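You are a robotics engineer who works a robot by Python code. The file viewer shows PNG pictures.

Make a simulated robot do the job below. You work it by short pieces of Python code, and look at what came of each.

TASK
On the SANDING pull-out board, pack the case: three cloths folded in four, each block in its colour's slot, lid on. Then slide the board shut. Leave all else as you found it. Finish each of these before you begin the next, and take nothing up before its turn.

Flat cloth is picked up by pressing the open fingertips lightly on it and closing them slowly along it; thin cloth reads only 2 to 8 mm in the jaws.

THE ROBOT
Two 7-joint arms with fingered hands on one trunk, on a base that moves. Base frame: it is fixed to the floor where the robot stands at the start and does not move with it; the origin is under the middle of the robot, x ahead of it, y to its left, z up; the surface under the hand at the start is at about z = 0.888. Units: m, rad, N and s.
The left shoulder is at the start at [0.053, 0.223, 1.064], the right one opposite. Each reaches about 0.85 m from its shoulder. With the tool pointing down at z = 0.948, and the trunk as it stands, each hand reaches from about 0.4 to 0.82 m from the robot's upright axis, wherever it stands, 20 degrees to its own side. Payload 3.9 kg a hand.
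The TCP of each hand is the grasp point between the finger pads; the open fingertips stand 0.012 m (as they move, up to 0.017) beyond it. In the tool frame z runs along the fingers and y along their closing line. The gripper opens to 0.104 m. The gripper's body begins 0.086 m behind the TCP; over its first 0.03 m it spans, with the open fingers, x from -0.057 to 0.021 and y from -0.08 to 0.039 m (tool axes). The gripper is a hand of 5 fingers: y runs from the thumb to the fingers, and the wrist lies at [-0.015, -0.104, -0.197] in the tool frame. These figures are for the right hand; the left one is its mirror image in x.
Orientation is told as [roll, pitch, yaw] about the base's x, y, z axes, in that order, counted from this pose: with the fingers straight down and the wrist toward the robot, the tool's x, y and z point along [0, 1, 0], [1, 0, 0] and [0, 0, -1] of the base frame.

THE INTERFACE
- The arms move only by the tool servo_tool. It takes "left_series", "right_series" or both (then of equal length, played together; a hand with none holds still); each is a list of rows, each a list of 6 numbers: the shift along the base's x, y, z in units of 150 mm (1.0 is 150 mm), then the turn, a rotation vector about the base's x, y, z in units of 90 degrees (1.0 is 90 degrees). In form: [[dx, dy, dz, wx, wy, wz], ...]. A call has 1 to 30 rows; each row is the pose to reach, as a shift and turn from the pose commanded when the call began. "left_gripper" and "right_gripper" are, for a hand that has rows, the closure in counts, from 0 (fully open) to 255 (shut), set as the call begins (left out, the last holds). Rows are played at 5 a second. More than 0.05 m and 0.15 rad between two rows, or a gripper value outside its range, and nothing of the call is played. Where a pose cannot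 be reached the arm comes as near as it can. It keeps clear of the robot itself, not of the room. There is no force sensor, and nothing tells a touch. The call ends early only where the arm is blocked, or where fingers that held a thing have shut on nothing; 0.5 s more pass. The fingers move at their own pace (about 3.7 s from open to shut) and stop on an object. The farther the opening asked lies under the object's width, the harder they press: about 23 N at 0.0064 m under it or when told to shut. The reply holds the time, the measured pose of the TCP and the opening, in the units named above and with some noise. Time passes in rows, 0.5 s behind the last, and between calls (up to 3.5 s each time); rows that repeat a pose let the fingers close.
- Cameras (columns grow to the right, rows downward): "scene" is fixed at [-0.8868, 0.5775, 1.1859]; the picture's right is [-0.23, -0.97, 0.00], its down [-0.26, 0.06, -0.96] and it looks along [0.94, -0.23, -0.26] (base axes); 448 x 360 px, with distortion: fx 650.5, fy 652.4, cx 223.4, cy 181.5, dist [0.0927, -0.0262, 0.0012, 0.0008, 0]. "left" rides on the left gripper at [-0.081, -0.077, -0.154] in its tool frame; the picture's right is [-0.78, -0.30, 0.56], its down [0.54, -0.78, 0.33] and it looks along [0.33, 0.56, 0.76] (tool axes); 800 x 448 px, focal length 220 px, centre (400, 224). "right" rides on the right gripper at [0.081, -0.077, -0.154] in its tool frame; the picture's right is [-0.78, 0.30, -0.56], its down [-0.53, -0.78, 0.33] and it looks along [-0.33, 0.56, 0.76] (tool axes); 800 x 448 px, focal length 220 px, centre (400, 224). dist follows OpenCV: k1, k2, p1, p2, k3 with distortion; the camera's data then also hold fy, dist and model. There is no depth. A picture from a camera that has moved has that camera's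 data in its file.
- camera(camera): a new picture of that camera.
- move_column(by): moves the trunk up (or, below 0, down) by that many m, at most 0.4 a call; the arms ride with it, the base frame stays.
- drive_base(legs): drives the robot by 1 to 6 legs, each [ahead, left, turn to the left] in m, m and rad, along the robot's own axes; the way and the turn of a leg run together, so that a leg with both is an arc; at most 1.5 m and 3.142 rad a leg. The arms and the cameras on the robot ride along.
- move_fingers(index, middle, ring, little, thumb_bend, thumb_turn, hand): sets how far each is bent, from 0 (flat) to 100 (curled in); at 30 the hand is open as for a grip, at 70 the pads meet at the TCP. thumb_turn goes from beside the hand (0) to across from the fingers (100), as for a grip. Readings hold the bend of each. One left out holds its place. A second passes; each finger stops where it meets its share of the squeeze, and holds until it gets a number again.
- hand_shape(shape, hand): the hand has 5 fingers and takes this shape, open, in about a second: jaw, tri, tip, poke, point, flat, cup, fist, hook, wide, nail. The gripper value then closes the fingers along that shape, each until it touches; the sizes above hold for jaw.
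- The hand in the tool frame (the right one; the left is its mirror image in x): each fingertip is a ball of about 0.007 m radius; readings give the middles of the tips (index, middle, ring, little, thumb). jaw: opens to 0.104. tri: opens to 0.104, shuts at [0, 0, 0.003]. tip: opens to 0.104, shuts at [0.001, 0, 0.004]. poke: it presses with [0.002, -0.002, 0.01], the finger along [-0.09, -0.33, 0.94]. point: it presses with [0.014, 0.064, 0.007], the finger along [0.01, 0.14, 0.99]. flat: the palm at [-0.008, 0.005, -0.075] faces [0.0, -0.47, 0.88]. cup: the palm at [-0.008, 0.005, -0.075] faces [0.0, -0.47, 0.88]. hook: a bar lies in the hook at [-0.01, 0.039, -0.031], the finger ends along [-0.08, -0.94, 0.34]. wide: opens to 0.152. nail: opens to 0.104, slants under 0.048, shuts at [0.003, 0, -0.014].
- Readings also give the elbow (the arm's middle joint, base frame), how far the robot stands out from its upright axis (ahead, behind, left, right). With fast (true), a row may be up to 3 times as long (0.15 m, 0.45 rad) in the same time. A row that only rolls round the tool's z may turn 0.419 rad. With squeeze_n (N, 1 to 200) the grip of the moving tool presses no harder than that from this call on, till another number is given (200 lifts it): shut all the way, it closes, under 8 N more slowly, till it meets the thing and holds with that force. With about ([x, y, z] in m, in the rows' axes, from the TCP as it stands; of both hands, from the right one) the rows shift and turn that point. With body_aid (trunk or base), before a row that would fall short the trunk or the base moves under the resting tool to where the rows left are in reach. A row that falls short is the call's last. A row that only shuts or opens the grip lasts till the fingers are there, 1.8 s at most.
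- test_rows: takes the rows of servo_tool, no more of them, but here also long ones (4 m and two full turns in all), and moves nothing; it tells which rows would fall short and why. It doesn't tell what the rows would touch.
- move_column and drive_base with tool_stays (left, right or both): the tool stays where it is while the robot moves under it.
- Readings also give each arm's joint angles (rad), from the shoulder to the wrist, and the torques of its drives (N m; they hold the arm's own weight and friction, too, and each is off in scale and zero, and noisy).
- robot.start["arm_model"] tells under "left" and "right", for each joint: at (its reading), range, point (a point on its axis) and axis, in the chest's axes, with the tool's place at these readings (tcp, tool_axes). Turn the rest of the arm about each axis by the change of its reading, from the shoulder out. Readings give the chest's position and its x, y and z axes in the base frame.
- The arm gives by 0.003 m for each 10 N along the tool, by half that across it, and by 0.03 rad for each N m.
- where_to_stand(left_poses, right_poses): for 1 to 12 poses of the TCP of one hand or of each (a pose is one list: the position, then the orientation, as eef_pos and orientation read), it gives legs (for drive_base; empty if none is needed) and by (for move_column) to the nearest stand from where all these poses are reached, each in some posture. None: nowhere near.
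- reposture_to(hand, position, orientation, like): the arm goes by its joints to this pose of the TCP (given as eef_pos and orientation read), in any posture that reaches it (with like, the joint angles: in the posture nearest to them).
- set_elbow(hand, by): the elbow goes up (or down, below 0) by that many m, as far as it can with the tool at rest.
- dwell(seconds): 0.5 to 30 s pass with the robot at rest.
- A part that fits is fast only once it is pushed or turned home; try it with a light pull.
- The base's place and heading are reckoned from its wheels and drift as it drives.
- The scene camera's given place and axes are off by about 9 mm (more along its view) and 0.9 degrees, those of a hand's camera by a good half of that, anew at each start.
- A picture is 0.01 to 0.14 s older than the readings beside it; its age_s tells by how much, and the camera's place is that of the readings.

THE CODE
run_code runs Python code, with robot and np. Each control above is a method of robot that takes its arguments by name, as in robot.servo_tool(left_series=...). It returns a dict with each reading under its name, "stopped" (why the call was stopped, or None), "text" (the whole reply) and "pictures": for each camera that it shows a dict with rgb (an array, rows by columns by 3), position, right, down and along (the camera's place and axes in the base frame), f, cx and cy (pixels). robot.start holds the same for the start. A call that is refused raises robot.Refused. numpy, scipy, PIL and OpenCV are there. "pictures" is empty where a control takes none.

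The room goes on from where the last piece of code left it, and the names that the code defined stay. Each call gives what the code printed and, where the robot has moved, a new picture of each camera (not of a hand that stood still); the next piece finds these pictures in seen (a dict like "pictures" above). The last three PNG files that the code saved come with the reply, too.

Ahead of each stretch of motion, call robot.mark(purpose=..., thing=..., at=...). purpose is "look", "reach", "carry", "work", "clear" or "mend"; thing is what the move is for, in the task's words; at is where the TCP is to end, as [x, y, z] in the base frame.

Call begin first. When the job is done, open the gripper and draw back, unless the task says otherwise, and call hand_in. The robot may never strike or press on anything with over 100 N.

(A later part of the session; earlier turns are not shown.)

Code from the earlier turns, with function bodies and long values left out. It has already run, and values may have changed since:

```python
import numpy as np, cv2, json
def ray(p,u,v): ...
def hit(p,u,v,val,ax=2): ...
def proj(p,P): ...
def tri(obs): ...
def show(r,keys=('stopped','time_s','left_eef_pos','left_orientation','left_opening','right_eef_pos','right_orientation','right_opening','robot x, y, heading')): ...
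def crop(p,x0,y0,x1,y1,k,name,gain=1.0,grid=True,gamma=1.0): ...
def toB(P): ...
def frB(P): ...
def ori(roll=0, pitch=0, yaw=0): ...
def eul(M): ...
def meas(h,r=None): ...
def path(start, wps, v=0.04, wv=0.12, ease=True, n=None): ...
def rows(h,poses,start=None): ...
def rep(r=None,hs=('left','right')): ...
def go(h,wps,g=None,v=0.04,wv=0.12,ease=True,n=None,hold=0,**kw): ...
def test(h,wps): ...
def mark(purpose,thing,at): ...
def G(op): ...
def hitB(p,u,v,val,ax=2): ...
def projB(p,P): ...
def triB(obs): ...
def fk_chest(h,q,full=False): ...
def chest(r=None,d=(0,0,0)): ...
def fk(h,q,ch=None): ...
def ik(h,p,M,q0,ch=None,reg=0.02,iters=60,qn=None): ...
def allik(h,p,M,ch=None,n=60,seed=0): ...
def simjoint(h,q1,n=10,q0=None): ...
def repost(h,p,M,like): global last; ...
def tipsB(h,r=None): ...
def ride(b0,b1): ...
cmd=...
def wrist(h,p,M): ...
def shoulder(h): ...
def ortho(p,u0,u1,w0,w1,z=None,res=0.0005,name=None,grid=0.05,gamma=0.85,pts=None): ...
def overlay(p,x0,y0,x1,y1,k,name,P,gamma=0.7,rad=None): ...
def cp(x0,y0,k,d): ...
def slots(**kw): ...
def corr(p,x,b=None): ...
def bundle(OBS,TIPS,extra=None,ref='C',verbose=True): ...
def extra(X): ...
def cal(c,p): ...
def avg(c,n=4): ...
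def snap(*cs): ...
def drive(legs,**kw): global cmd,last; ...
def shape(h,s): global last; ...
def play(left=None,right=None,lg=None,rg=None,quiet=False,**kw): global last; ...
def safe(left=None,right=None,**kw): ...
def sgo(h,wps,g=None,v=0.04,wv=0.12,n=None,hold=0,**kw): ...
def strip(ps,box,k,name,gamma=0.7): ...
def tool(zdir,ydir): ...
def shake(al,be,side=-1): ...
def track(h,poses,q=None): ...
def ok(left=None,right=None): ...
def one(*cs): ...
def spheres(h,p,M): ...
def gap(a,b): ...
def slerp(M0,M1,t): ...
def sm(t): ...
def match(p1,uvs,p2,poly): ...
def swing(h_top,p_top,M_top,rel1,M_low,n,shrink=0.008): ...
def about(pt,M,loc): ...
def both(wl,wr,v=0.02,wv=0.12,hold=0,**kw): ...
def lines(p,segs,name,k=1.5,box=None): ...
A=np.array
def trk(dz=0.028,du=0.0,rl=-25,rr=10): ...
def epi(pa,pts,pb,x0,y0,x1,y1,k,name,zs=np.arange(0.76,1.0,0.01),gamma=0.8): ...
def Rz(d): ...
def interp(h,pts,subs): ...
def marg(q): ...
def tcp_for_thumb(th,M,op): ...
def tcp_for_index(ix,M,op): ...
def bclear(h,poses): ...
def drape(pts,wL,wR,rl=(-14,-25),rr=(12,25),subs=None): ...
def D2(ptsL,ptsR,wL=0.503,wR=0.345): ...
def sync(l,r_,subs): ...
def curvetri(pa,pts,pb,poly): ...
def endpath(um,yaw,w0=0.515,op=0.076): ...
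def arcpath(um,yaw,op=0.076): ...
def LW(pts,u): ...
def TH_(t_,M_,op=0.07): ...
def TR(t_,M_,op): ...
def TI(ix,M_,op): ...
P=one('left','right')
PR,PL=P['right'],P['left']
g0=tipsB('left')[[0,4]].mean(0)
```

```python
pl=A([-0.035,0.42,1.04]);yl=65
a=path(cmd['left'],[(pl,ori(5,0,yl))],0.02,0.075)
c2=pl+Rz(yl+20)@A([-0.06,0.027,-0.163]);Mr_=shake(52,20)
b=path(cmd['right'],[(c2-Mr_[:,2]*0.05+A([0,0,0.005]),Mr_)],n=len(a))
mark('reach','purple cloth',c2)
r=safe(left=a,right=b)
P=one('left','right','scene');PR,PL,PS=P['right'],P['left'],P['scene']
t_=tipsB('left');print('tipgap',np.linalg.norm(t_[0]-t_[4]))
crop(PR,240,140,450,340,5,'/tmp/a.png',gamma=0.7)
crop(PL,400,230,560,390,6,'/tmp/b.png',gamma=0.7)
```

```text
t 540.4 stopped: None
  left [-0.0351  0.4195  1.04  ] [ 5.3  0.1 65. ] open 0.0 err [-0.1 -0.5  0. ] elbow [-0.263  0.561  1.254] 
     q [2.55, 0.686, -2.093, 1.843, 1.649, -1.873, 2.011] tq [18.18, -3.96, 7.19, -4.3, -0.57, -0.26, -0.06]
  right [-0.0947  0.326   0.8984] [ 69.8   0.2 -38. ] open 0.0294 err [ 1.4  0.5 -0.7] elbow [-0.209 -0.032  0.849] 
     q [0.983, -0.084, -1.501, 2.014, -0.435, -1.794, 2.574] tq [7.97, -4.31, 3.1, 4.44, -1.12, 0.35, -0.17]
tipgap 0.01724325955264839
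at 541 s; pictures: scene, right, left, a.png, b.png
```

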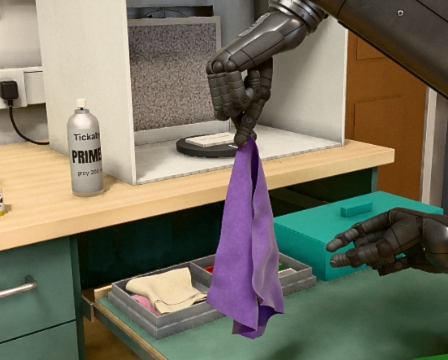

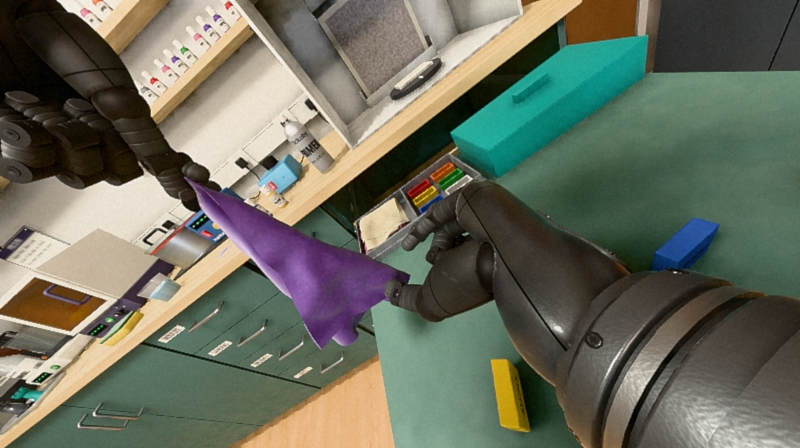

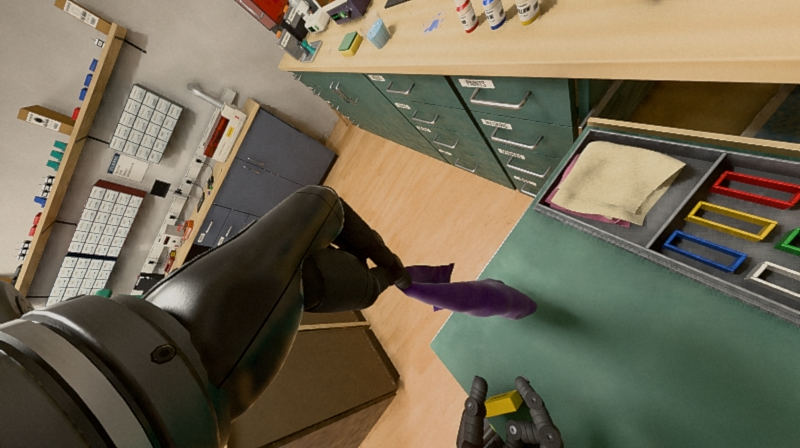

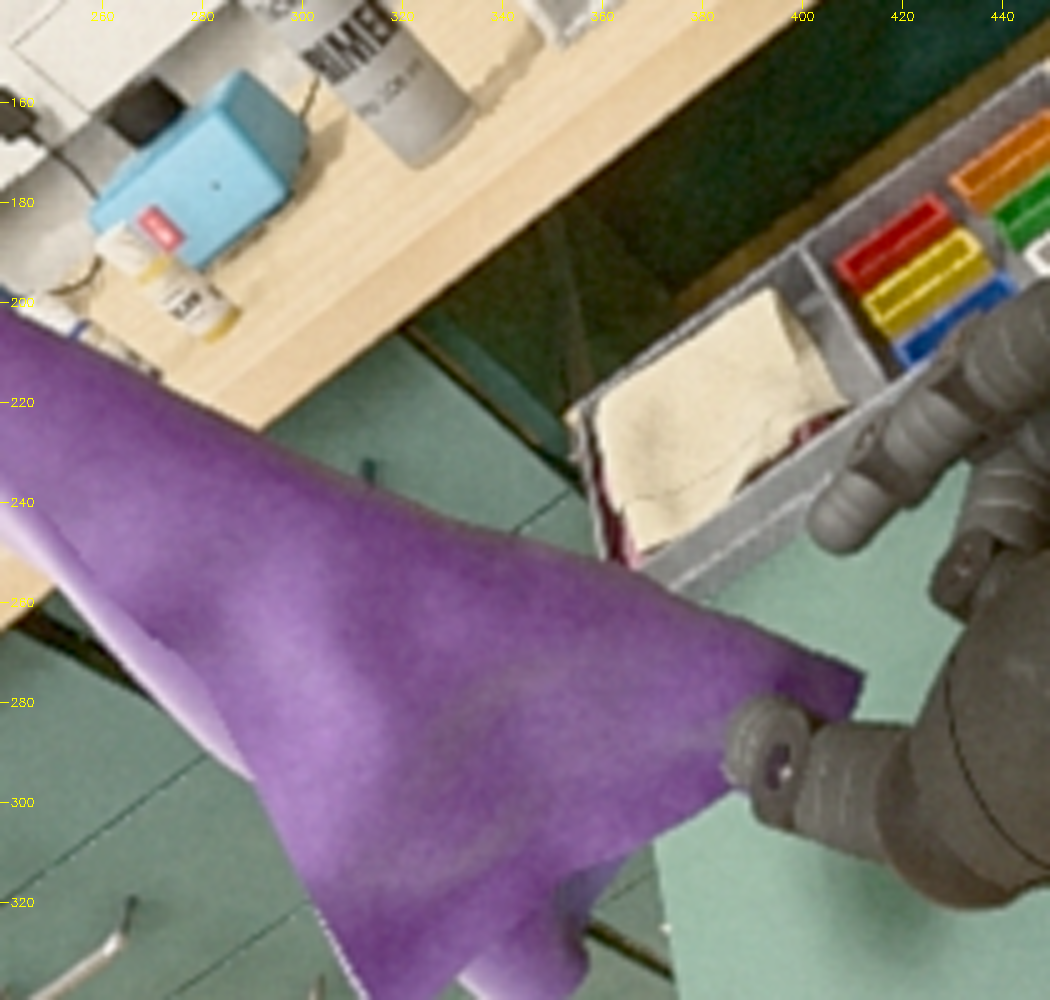

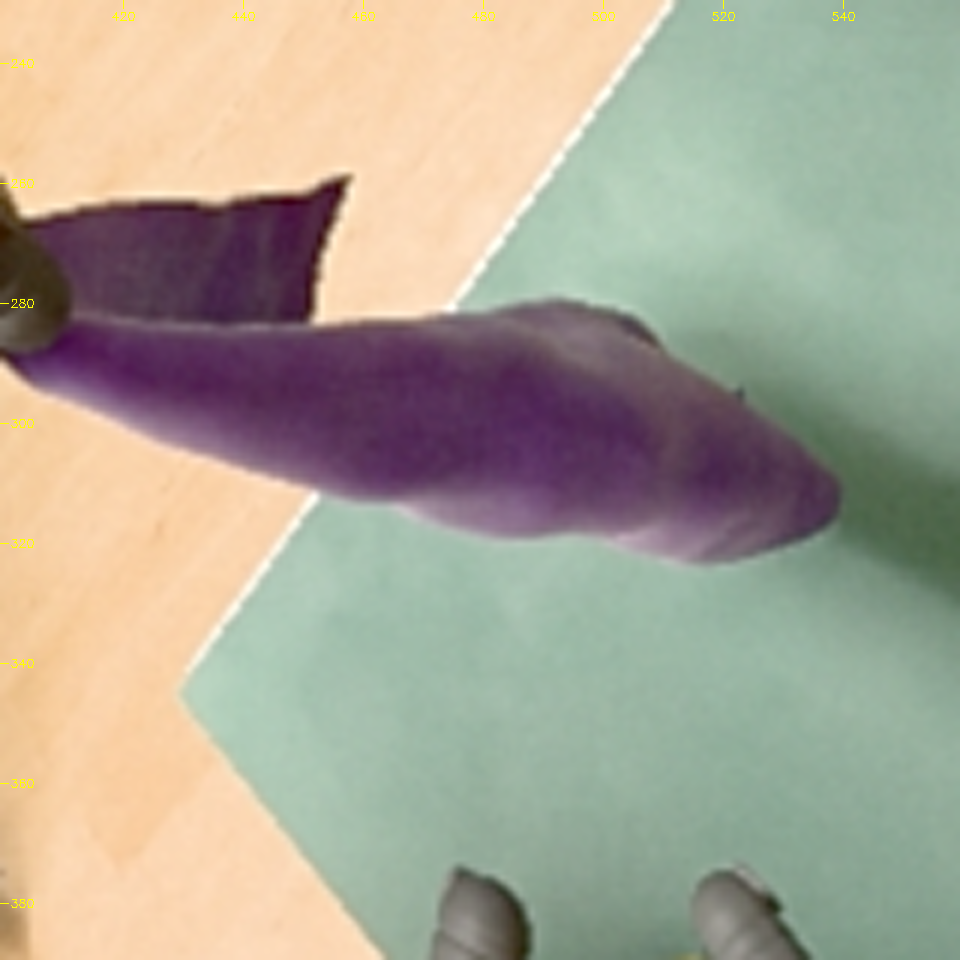

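```python
P=one('left','right','scene');PR,PL,PS=P['right'],P['left'],P['scene']
print(np.round((tipsB('left')-meas('left')[0])@meas('left')[1],4))
crop(PR,140,130,240,230,9,'/tmp/a.png',gamma=0.5)
crop(PL,350,235,440,315,11,'/tmp/b.png',gamma=0.45)
crop(PS,195,100,305,345,4,'/tmp/c.png',gamma=0.6)
```

```text
[[-0.0041 -0.0097 -0.001 ]
 [ 0.0089 -0.0023 -0.0575]
 [ 0.0255 -0.0048 -0.0651]
 [ 0.0362 -0.006  -0.0713]
 [ 0.0065  0.0039 -0.0011]]
at 544 s; pictures: a.png, b.png, c.png
```

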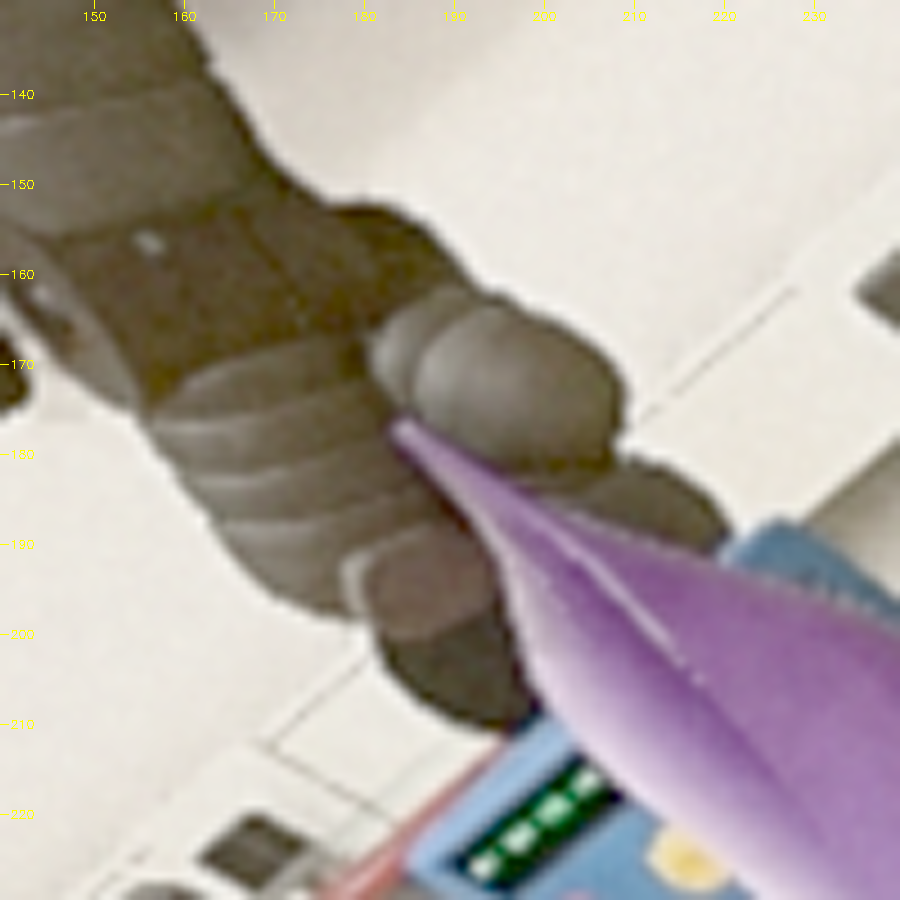

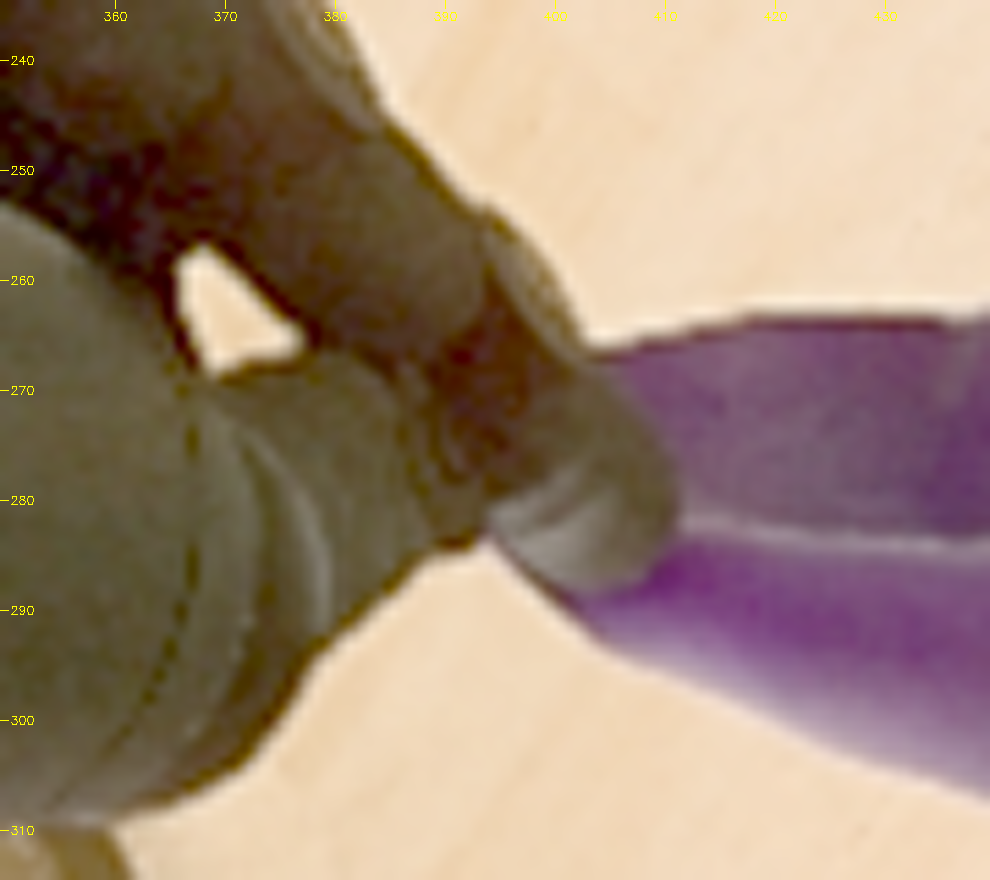

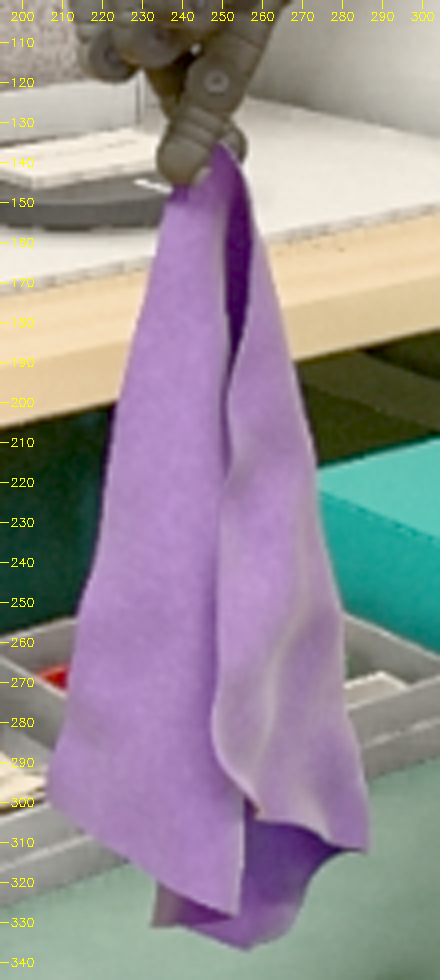

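```python
crop(PL,400,245,550,335,7,'/tmp/a.png',gamma=0.6)
crop(PS,200,260,300,345,10,'/tmp/b.png',gamma=0.6)
crop(PR,290,255,420,360,8,'/tmp/c.png',gamma=0.6)
```

```text
at 544 s; pictures: a.png, b.png, c.png
```

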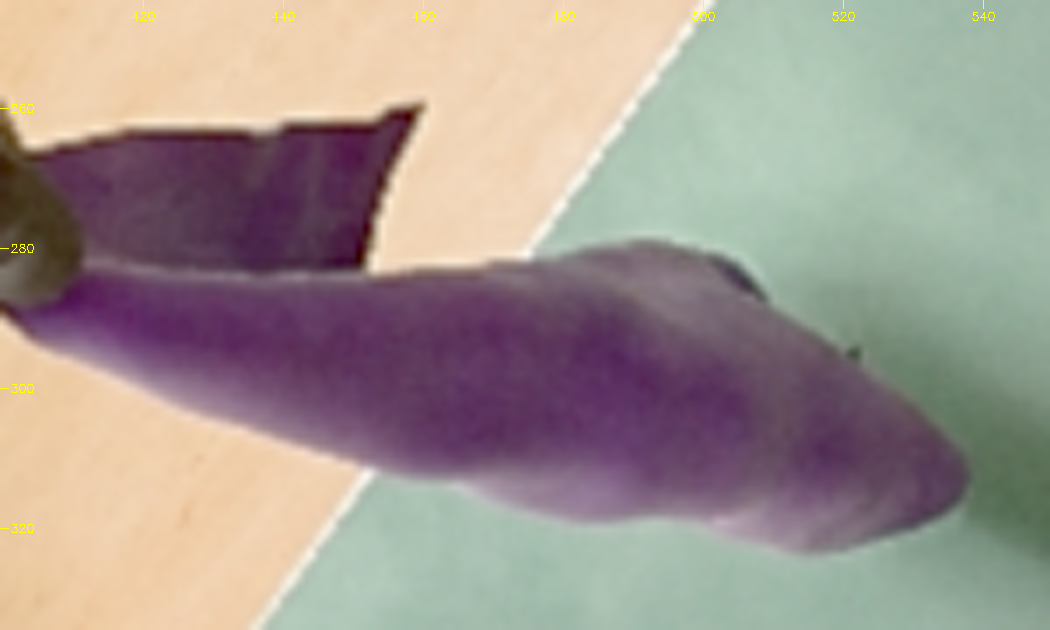

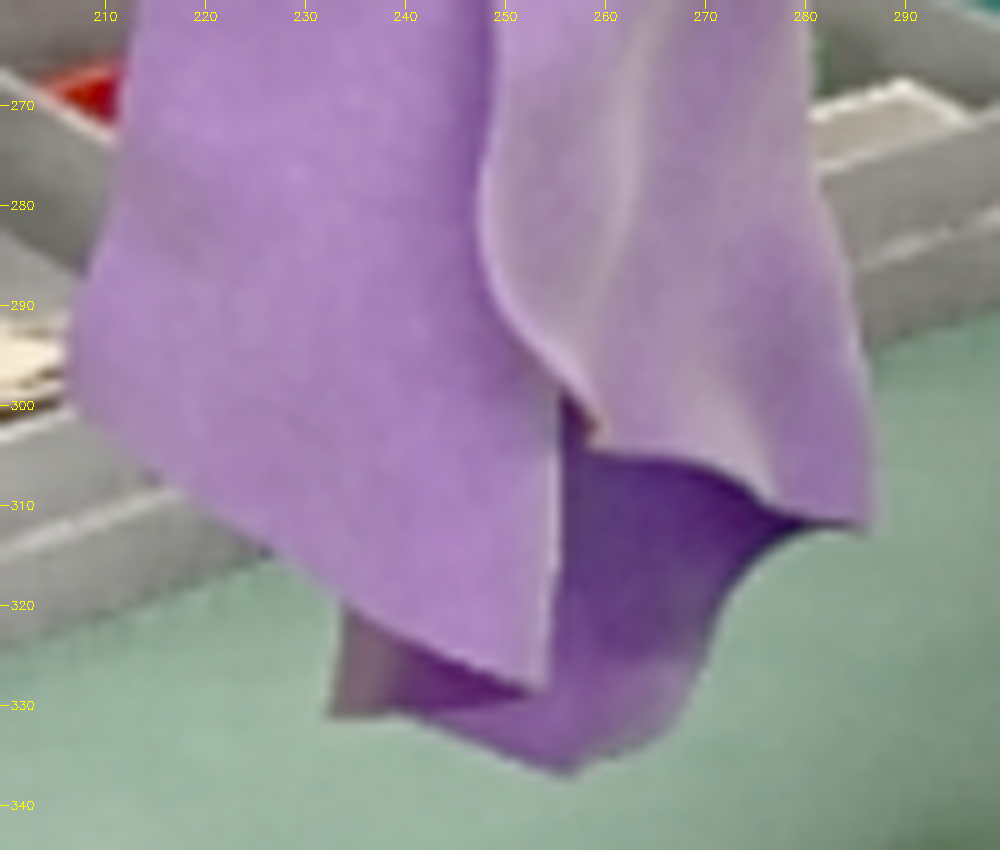

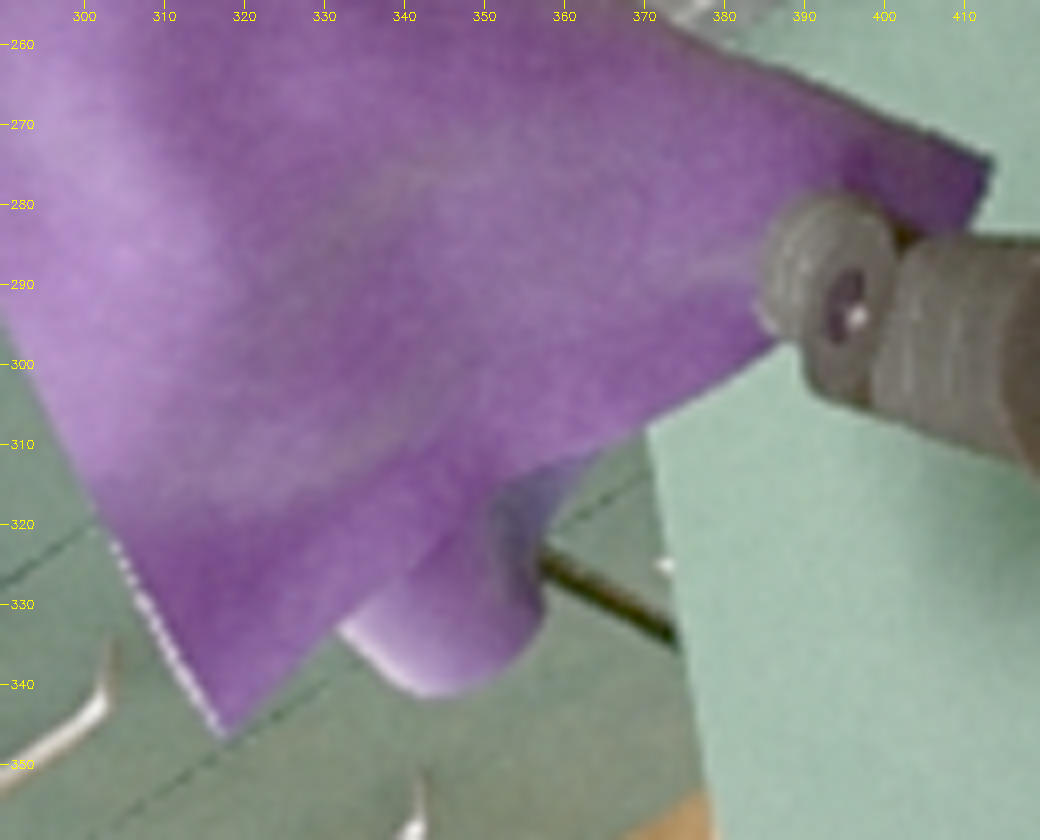

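```python
P=one('left','right','scene')
PL,PR,PS=P['left'],P['right'],P['scene']
from PIL import Image
Image.fromarray(PL['rgb']).save('L.png'); Image.fromarray(PR['rgb']).save('R.png')
crop(PS,120,120,340,360,4,'S.png')
rep()
import inspect
```

```text
t 540.4 stopped: None
  left [-0.0351  0.4195  1.04  ] [ 5.3  0.1 65. ] open 0.0 err [-0.1 -0.5  0. ] elbow [-0.263  0.561  1.254] 
     q [2.55, 0.686, -2.093, 1.843, 1.649, -1.873, 2.011] tq [18.18, -3.96, 7.19, -4.3, -0.57, -0.26, -0.06]
  right [-0.0947  0.326   0.8984] [ 69.8   0.2 -38. ] open 0.0294 err [ 1.4  0.5 -0.7] elbow [-0.209 -0.032  0.849] 
     q [0.983, -0.084, -1.501, 2.014, -0.435, -1.794, 2.574] tq [7.97, -4.31, 3.1, 4.44, -1.12, 0.35, -0.17]
at 546 s; pictures: L.png, R.png, S.png
```

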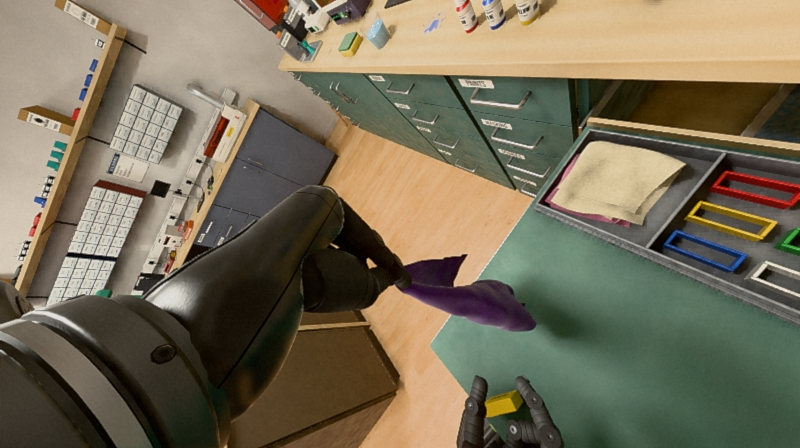

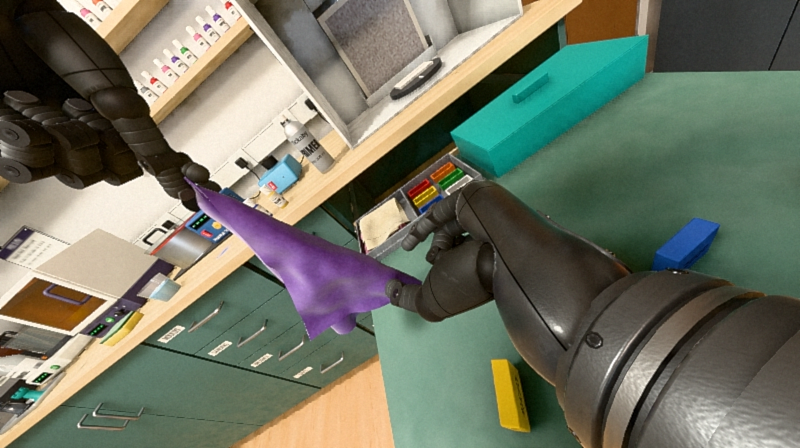

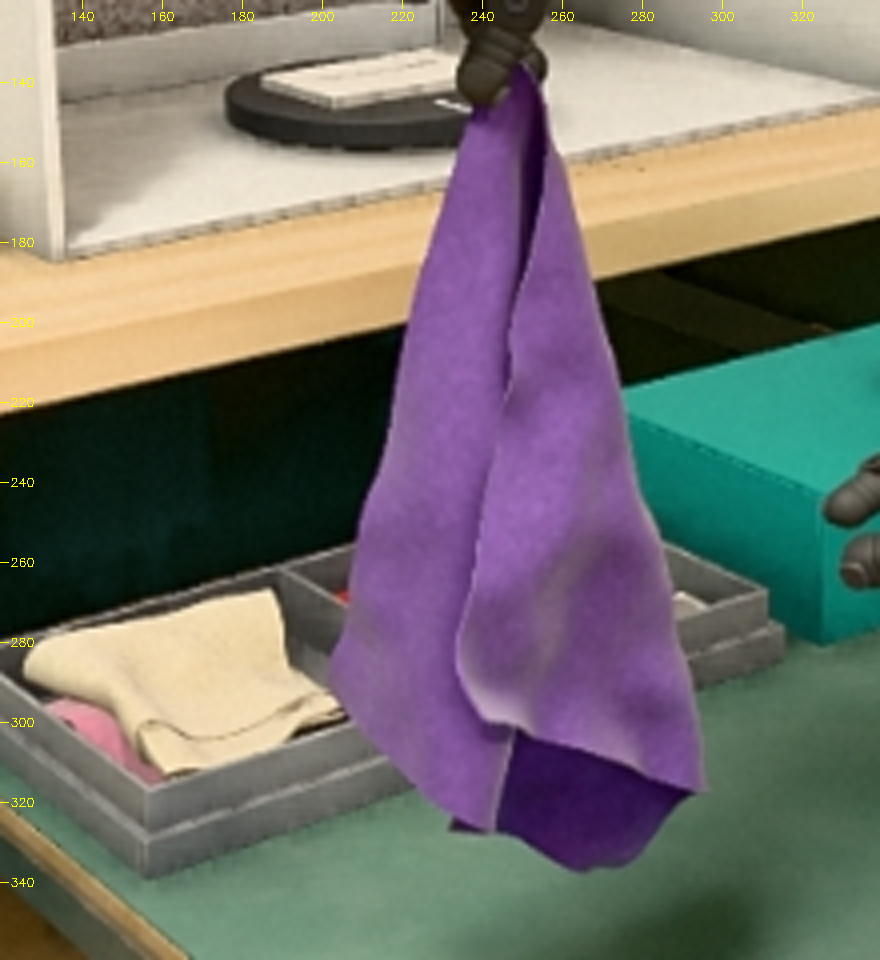

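```python
crop(PL,370,230,560,350,6,'L.png',gamma=0.6)
crop(PR,170,160,440,360,4,'R.png',gamma=0.7)
print(triB([(PL,466.5,255.5),(PS,202.5,287)]))
```

```text
(array([-0.0082,  0.4609,  0.8603]), array([0.6, 0.7]))
at 546 s; pictures: L.png, R.png
```

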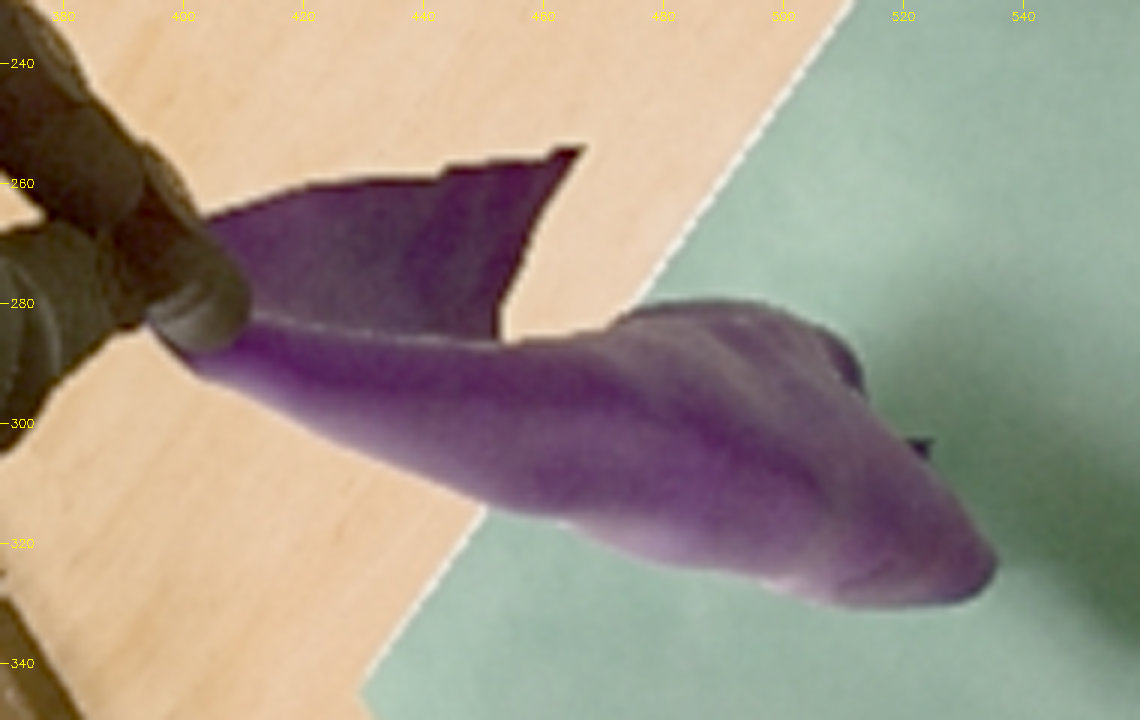

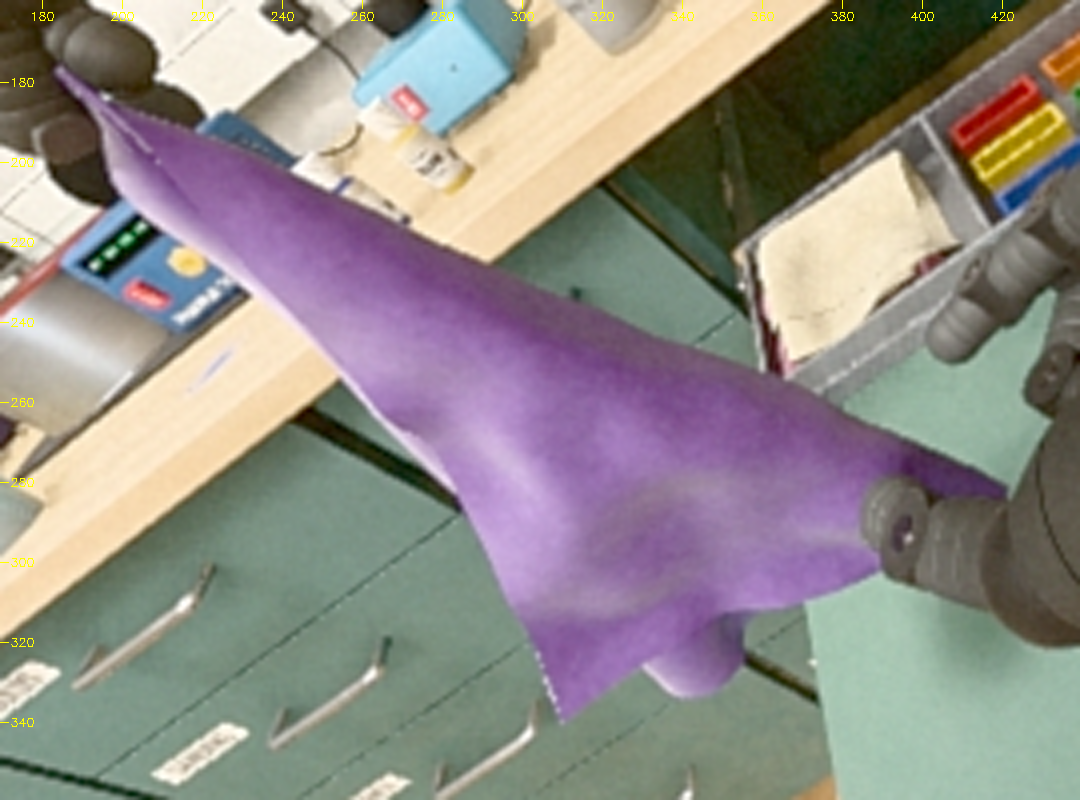

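```python
def match(pa,pt,pb,poly,zs=np.arange(0.76,1.05,0.0005)):
    poly=A(poly,float);best=None
    for z in zs:
        X=hitB(pa,pt[0],pt[1],z,2);q=projB(pb,X)[0]
        d=min(np.linalg.norm(q-(a+np.clip((q-a)@(b-a)/((b-a)@(b-a)),0,1)*(b-a))) for a,b in zip(poly[:-1],poly[1:]))
        if best is None or d<best[0]: best=(d,X)
    return np.round(best[1],4),round(best[0],1)
e1=[(237,147),(228,180),(220,205),(216,232),(210,250),(207,274),(202.5,287)]
for pt in [(410,263.5),(422,260),(443,258),(460,256)]: print('side',match(PL,pt,PS,e1))
e2=[(202.5,287),(207,300),(220,313),(236,324),(243,327)]
for pt in [(462,260),(458,267),(455,275),(452.5,282)]: print('low',match(PL,pt,PS,e2))
print('C2',triB([(PR,310,340),(PS,234,285)]))
for y in (-45,-65,-80):
    ps=path(cmd['left'],[(A([-0.035,0.42,1.04]),ori(5,0,10)),(A([-0.035,0.42,1.04]),ori(0,0,y))],0.02,0.1)
    print(y,len(ps),ok(left=ps))
```

```text
side (array([-0.0253,  0.4219,  1.031 ]), np.float64(3.6))
side (array([-0.0166,  0.4155,  1.0285]), np.float64(3.4))
side (array([-0.0048,  0.4031,  1.0235]), np.float64(0.4))
side (array([-0.0055,  0.434 ,  0.9355]), np.float64(0.0))
low (array([-0.0176,  0.464 ,  0.859 ]), np.float64(0.0))
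low (array([-0.0313,  0.4662,  0.8515]), np.float64(0.2))
low (array([-0.0453,  0.4649,  0.8465]), np.float64(0.0))
low (array([-0.0576,  0.4632,  0.843 ]), np.float64(0.2))
C2 (array([-0.0826,  0.4602,  0.8817]), array([7.8, 7.4]))
-45 21 OK
-65 24 OK
-80 27 OK
at 546 s; pictures: scene
```

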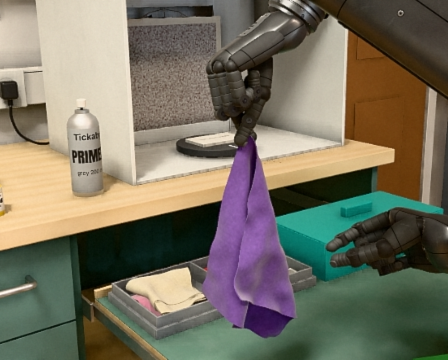

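```python
print(triB([(PR,343,333),(PS,242,327)]))
mark('reach','purple cloth (second corner)',[-0.035,0.335,0.885])
r=both([(A([-0.06,0.43,1.04]),ori(0,0,-35))],[(A([-0.035,0.335,0.885]),shake(85,20))],v=0.012,wv=0.08,hold=3,rg=G(0.036))
rep()
P=one('left','right','scene');PL,PR,PS=P['left'],P['right'],P['scene']
crop(PL,340,180,600,380,4,'L.png',gamma=0.6)
crop(PR,170,120,480,400,3,'R.png',gamma=0.7)
crop(PS,120,120,340,360,4,'S.png')
```

```text
(array([-0.0713,  0.4491,  0.8323]), array([1.8, 2. ]))
t 551.0 stopped: None
  left [-0.06    0.4294  1.0404] [  0.1  -0.1 -34.9] open 0.0 err [ 0.  -0.6  0.4] elbow [-0.365  0.676  1.142] 
     q [2.513, 1.279, -1.906, 1.981, 1.873, -1.232, 0.117] tq [13.55, -6.86, 8.21, -2.74, -0.07, 0.55, 0.05]
  right [-0.0345  0.3353  0.8846] [69.8  0.1 -5.1] open 0.0354 err [ 0.5  0.3 -0.4] elbow [-0.175 -0.147  0.903] 
     q [1.178, 0.267, -1.433, 1.915, 0.019, -0.867, 2.461] tq [10.58, -2.0, 4.18, 3.94, -0.94, 0.54, -0.2]
t 551.0 stopped: None
  left [-0.06    0.4294  1.0404] [  0.1  -0.1 -34.9] open 0.0 err [ 0.  -0.6  0.4] elbow [-0.365  0.676  1.142] 
     q [2.513, 1.279, -1.906, 1.981, 1.873, -1.232, 0.117] tq [13.55, -6.86, 8.21, -2.74, -0.07, 0.55, 0.05]
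  right [-0.0345  0.3353  0.8846] [69.8  0.1 -5.1] open 0.0354 err [ 0.5  0.3 -0.4] elbow [-0.175 -0.147  0.903] 
     q [1.178, 0.267, -1.433, 1.915, 0.019, -0.867, 2.461] tq [10.58, -2.0, 4.18, 3.94, -0.94, 0.54, -0.2]
at 551 s; pictures: scene, right, left, L.png, R.png, S.png
```

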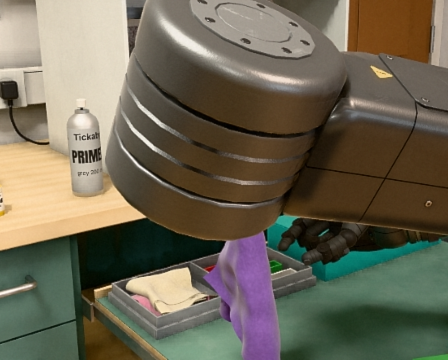

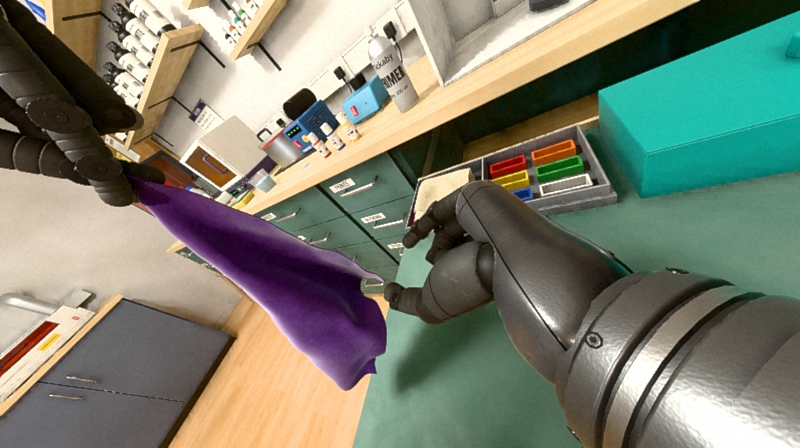

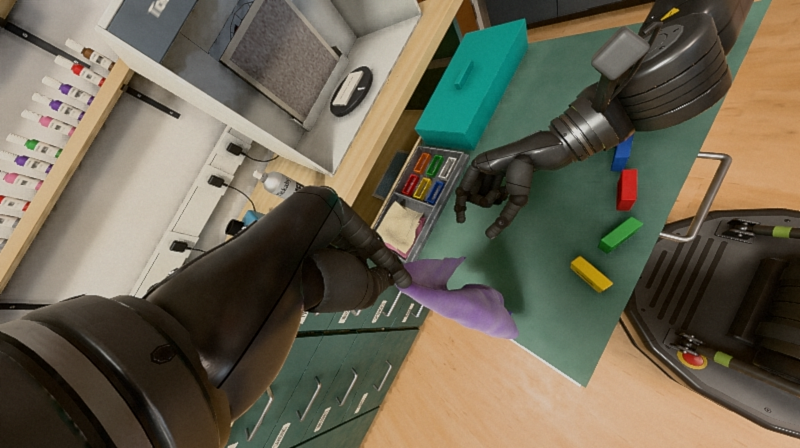

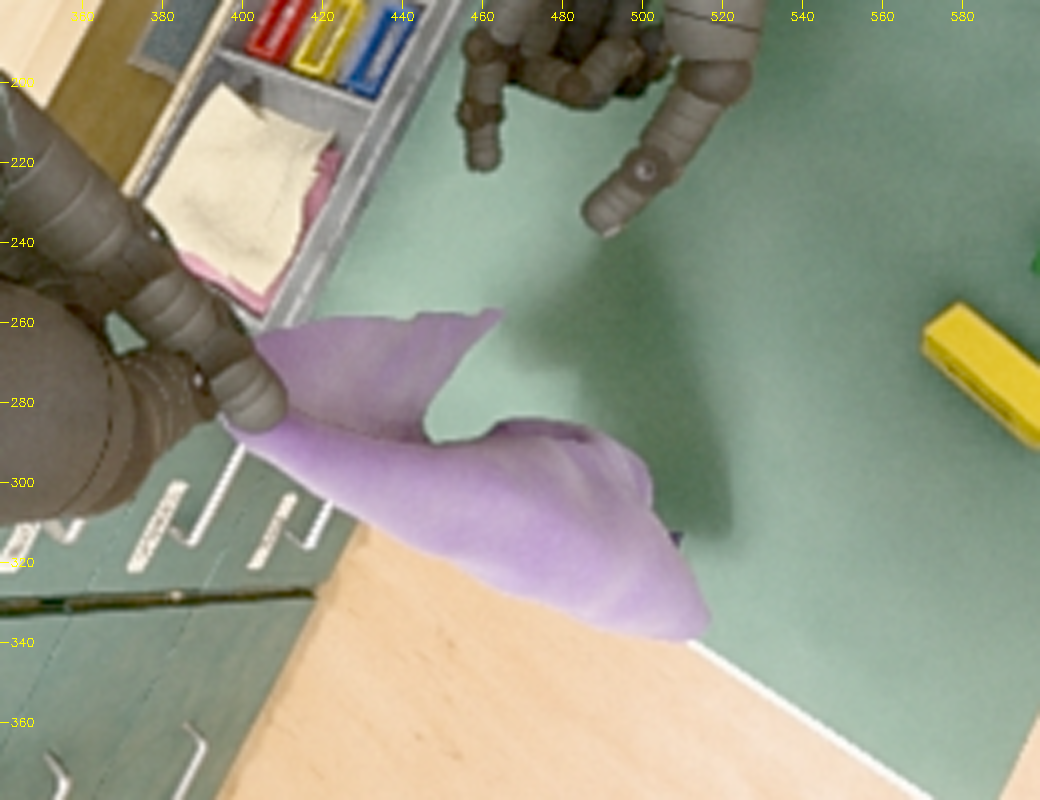

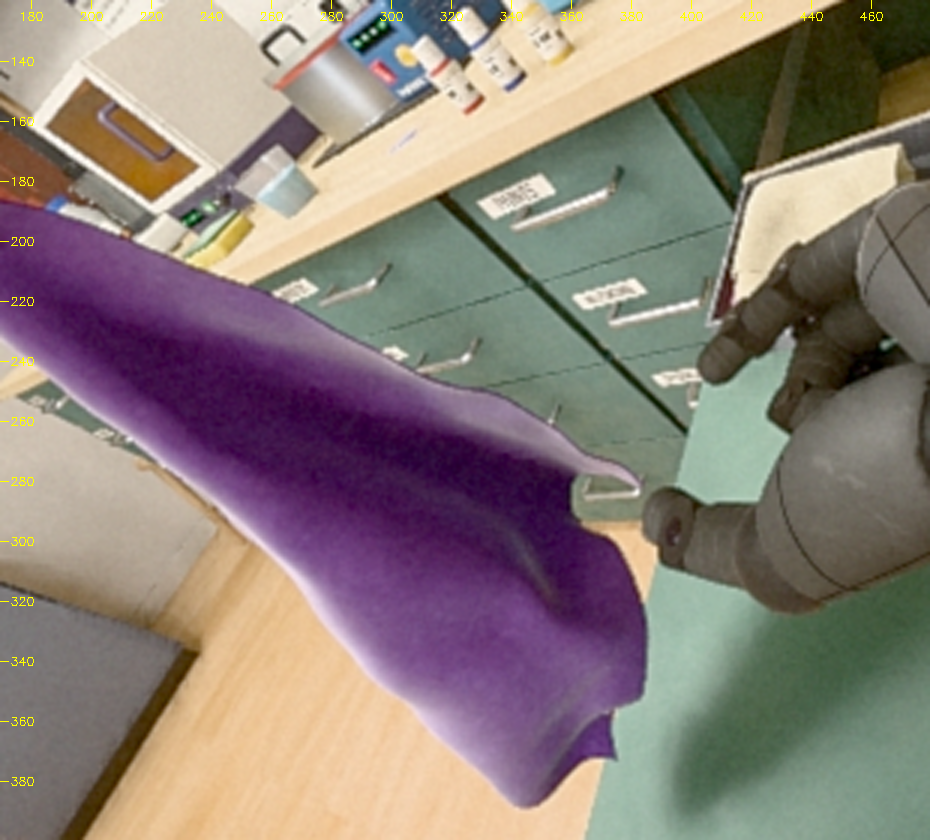

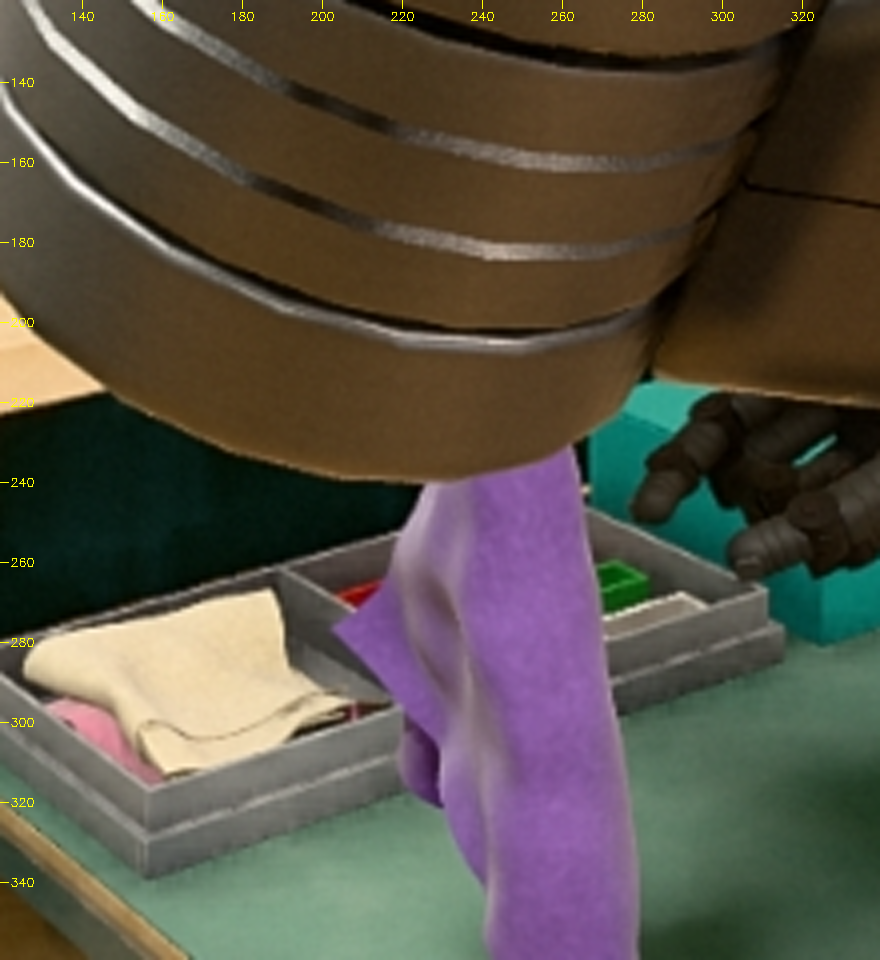

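```python
print(triB([(PL,464.5,257),(PR,383,281)]))
P=one('left','right');PL,PR=P['left'],P['right']
crop(PL,390,230,530,350,7,'L.png',gamma=0.7)
crop(PR,280,220,420,340,7,'R.png',gamma=0.7)
print(toB(A(PR['position'])))
```

```text
(array([-0.0288,  0.3848,  0.8499]), array([1. , 1.4]))
[-0.1246  0.2255  1.0185]
at 554 s; pictures: L.png, R.png
```

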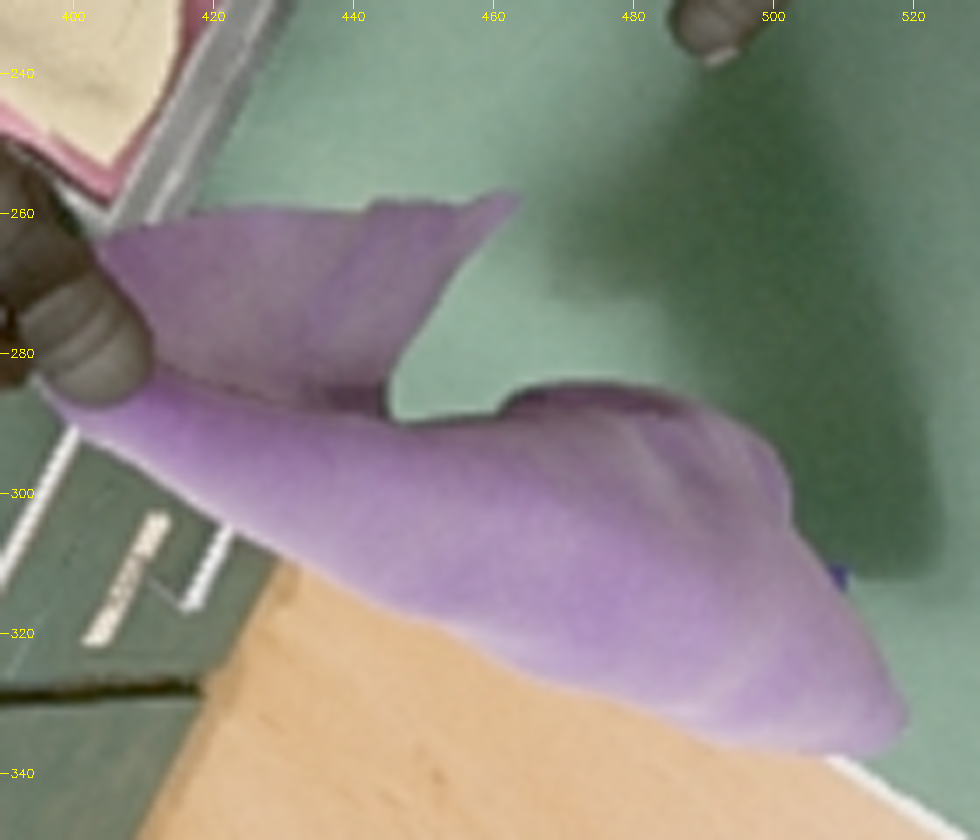

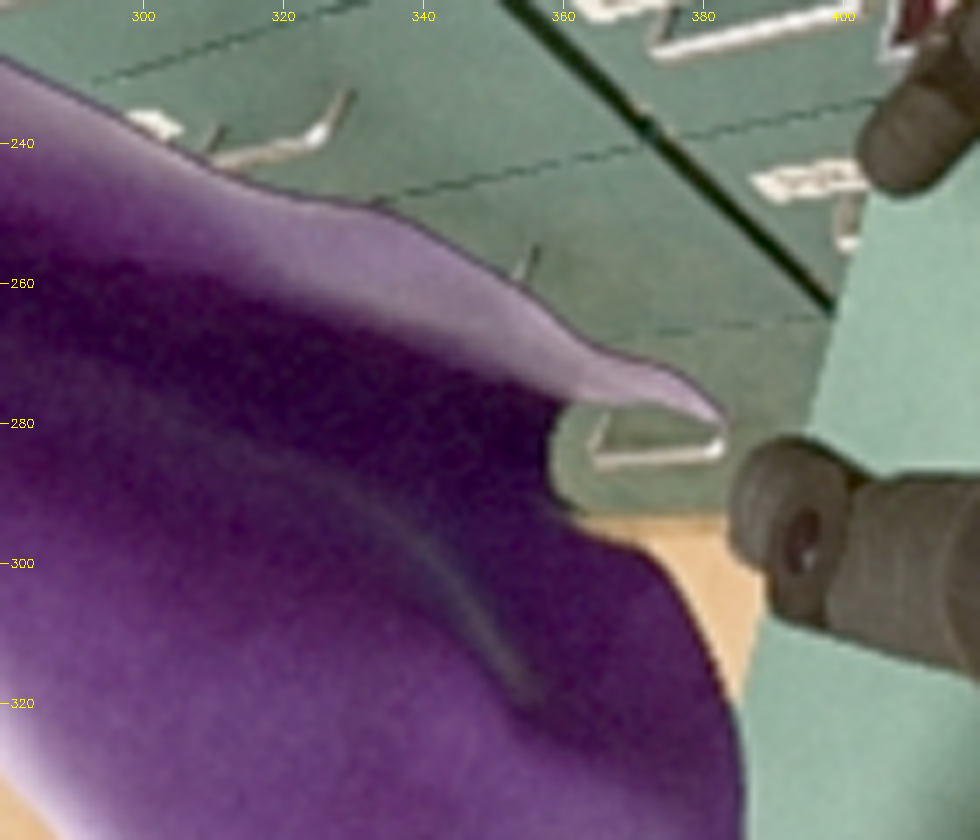

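```python
C=triB([(PL,464,257.3),(PR,383,280)]);print(C)
s1=[(280,227.5),(300,239),(318,247),(333,249),(352,259),(365,269),(374,272),(383,280)]
for pt in [(420,260),(430,259.5),(443,258.5),(450,258.5),(455,259),(460,257.5)]: print('side',match(PL,pt,PR,s1))
s2=[(383,280),(375,277.5),(367,277),(360,277.5),(358,283)]
for pt in [(460,262),(456,267),(452,273),(447,280),(445,286)]: print('low',match(PL,pt,PR,s2))
crop(PR,90,140,210,250,8,'R.png',gamma=0.55)
print(tipsB('left'))
```

```text
(array([-0.0278,  0.3855,  0.8496]), array([0.8, 1.1]))
side (array([-0.0267,  0.4165,  0.964 ]), np.float64(8.6))
side (array([-0.0366,  0.4103,  0.961 ]), np.float64(0.1))
side (array([-0.035 ,  0.4023,  0.9295]), np.float64(0.1))
side (array([-0.0254,  0.3977,  0.8905]), np.float64(0.0))
side (array([-0.0268,  0.3948,  0.8775]), np.float64(0.0))
side (array([-0.0262,  0.3889,  0.8625]), np.float64(0.0))
low (array([-0.0258,  0.395 ,  0.8535]), np.float64(1.3))
low (array([-0.0195,  0.4051,  0.8435]), np.float64(1.6))
low (array([-0.0131,  0.4173,  0.8315]), np.float64(1.0))
low (array([-0.0042,  0.4331,  0.816 ]), np.float64(0.8))
low (array([-0.0122,  0.4423,  0.8305]), np.float64(0.0))
[[-0.0703  0.4316  1.0414]
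 [-0.0569  0.438   1.0979]
 [-0.0495  0.4531  1.1055]
 [-0.0444  0.4625  1.1118]
 [-0.0531  0.4325  1.0415]]
at 554 s; pictures: R.png
```

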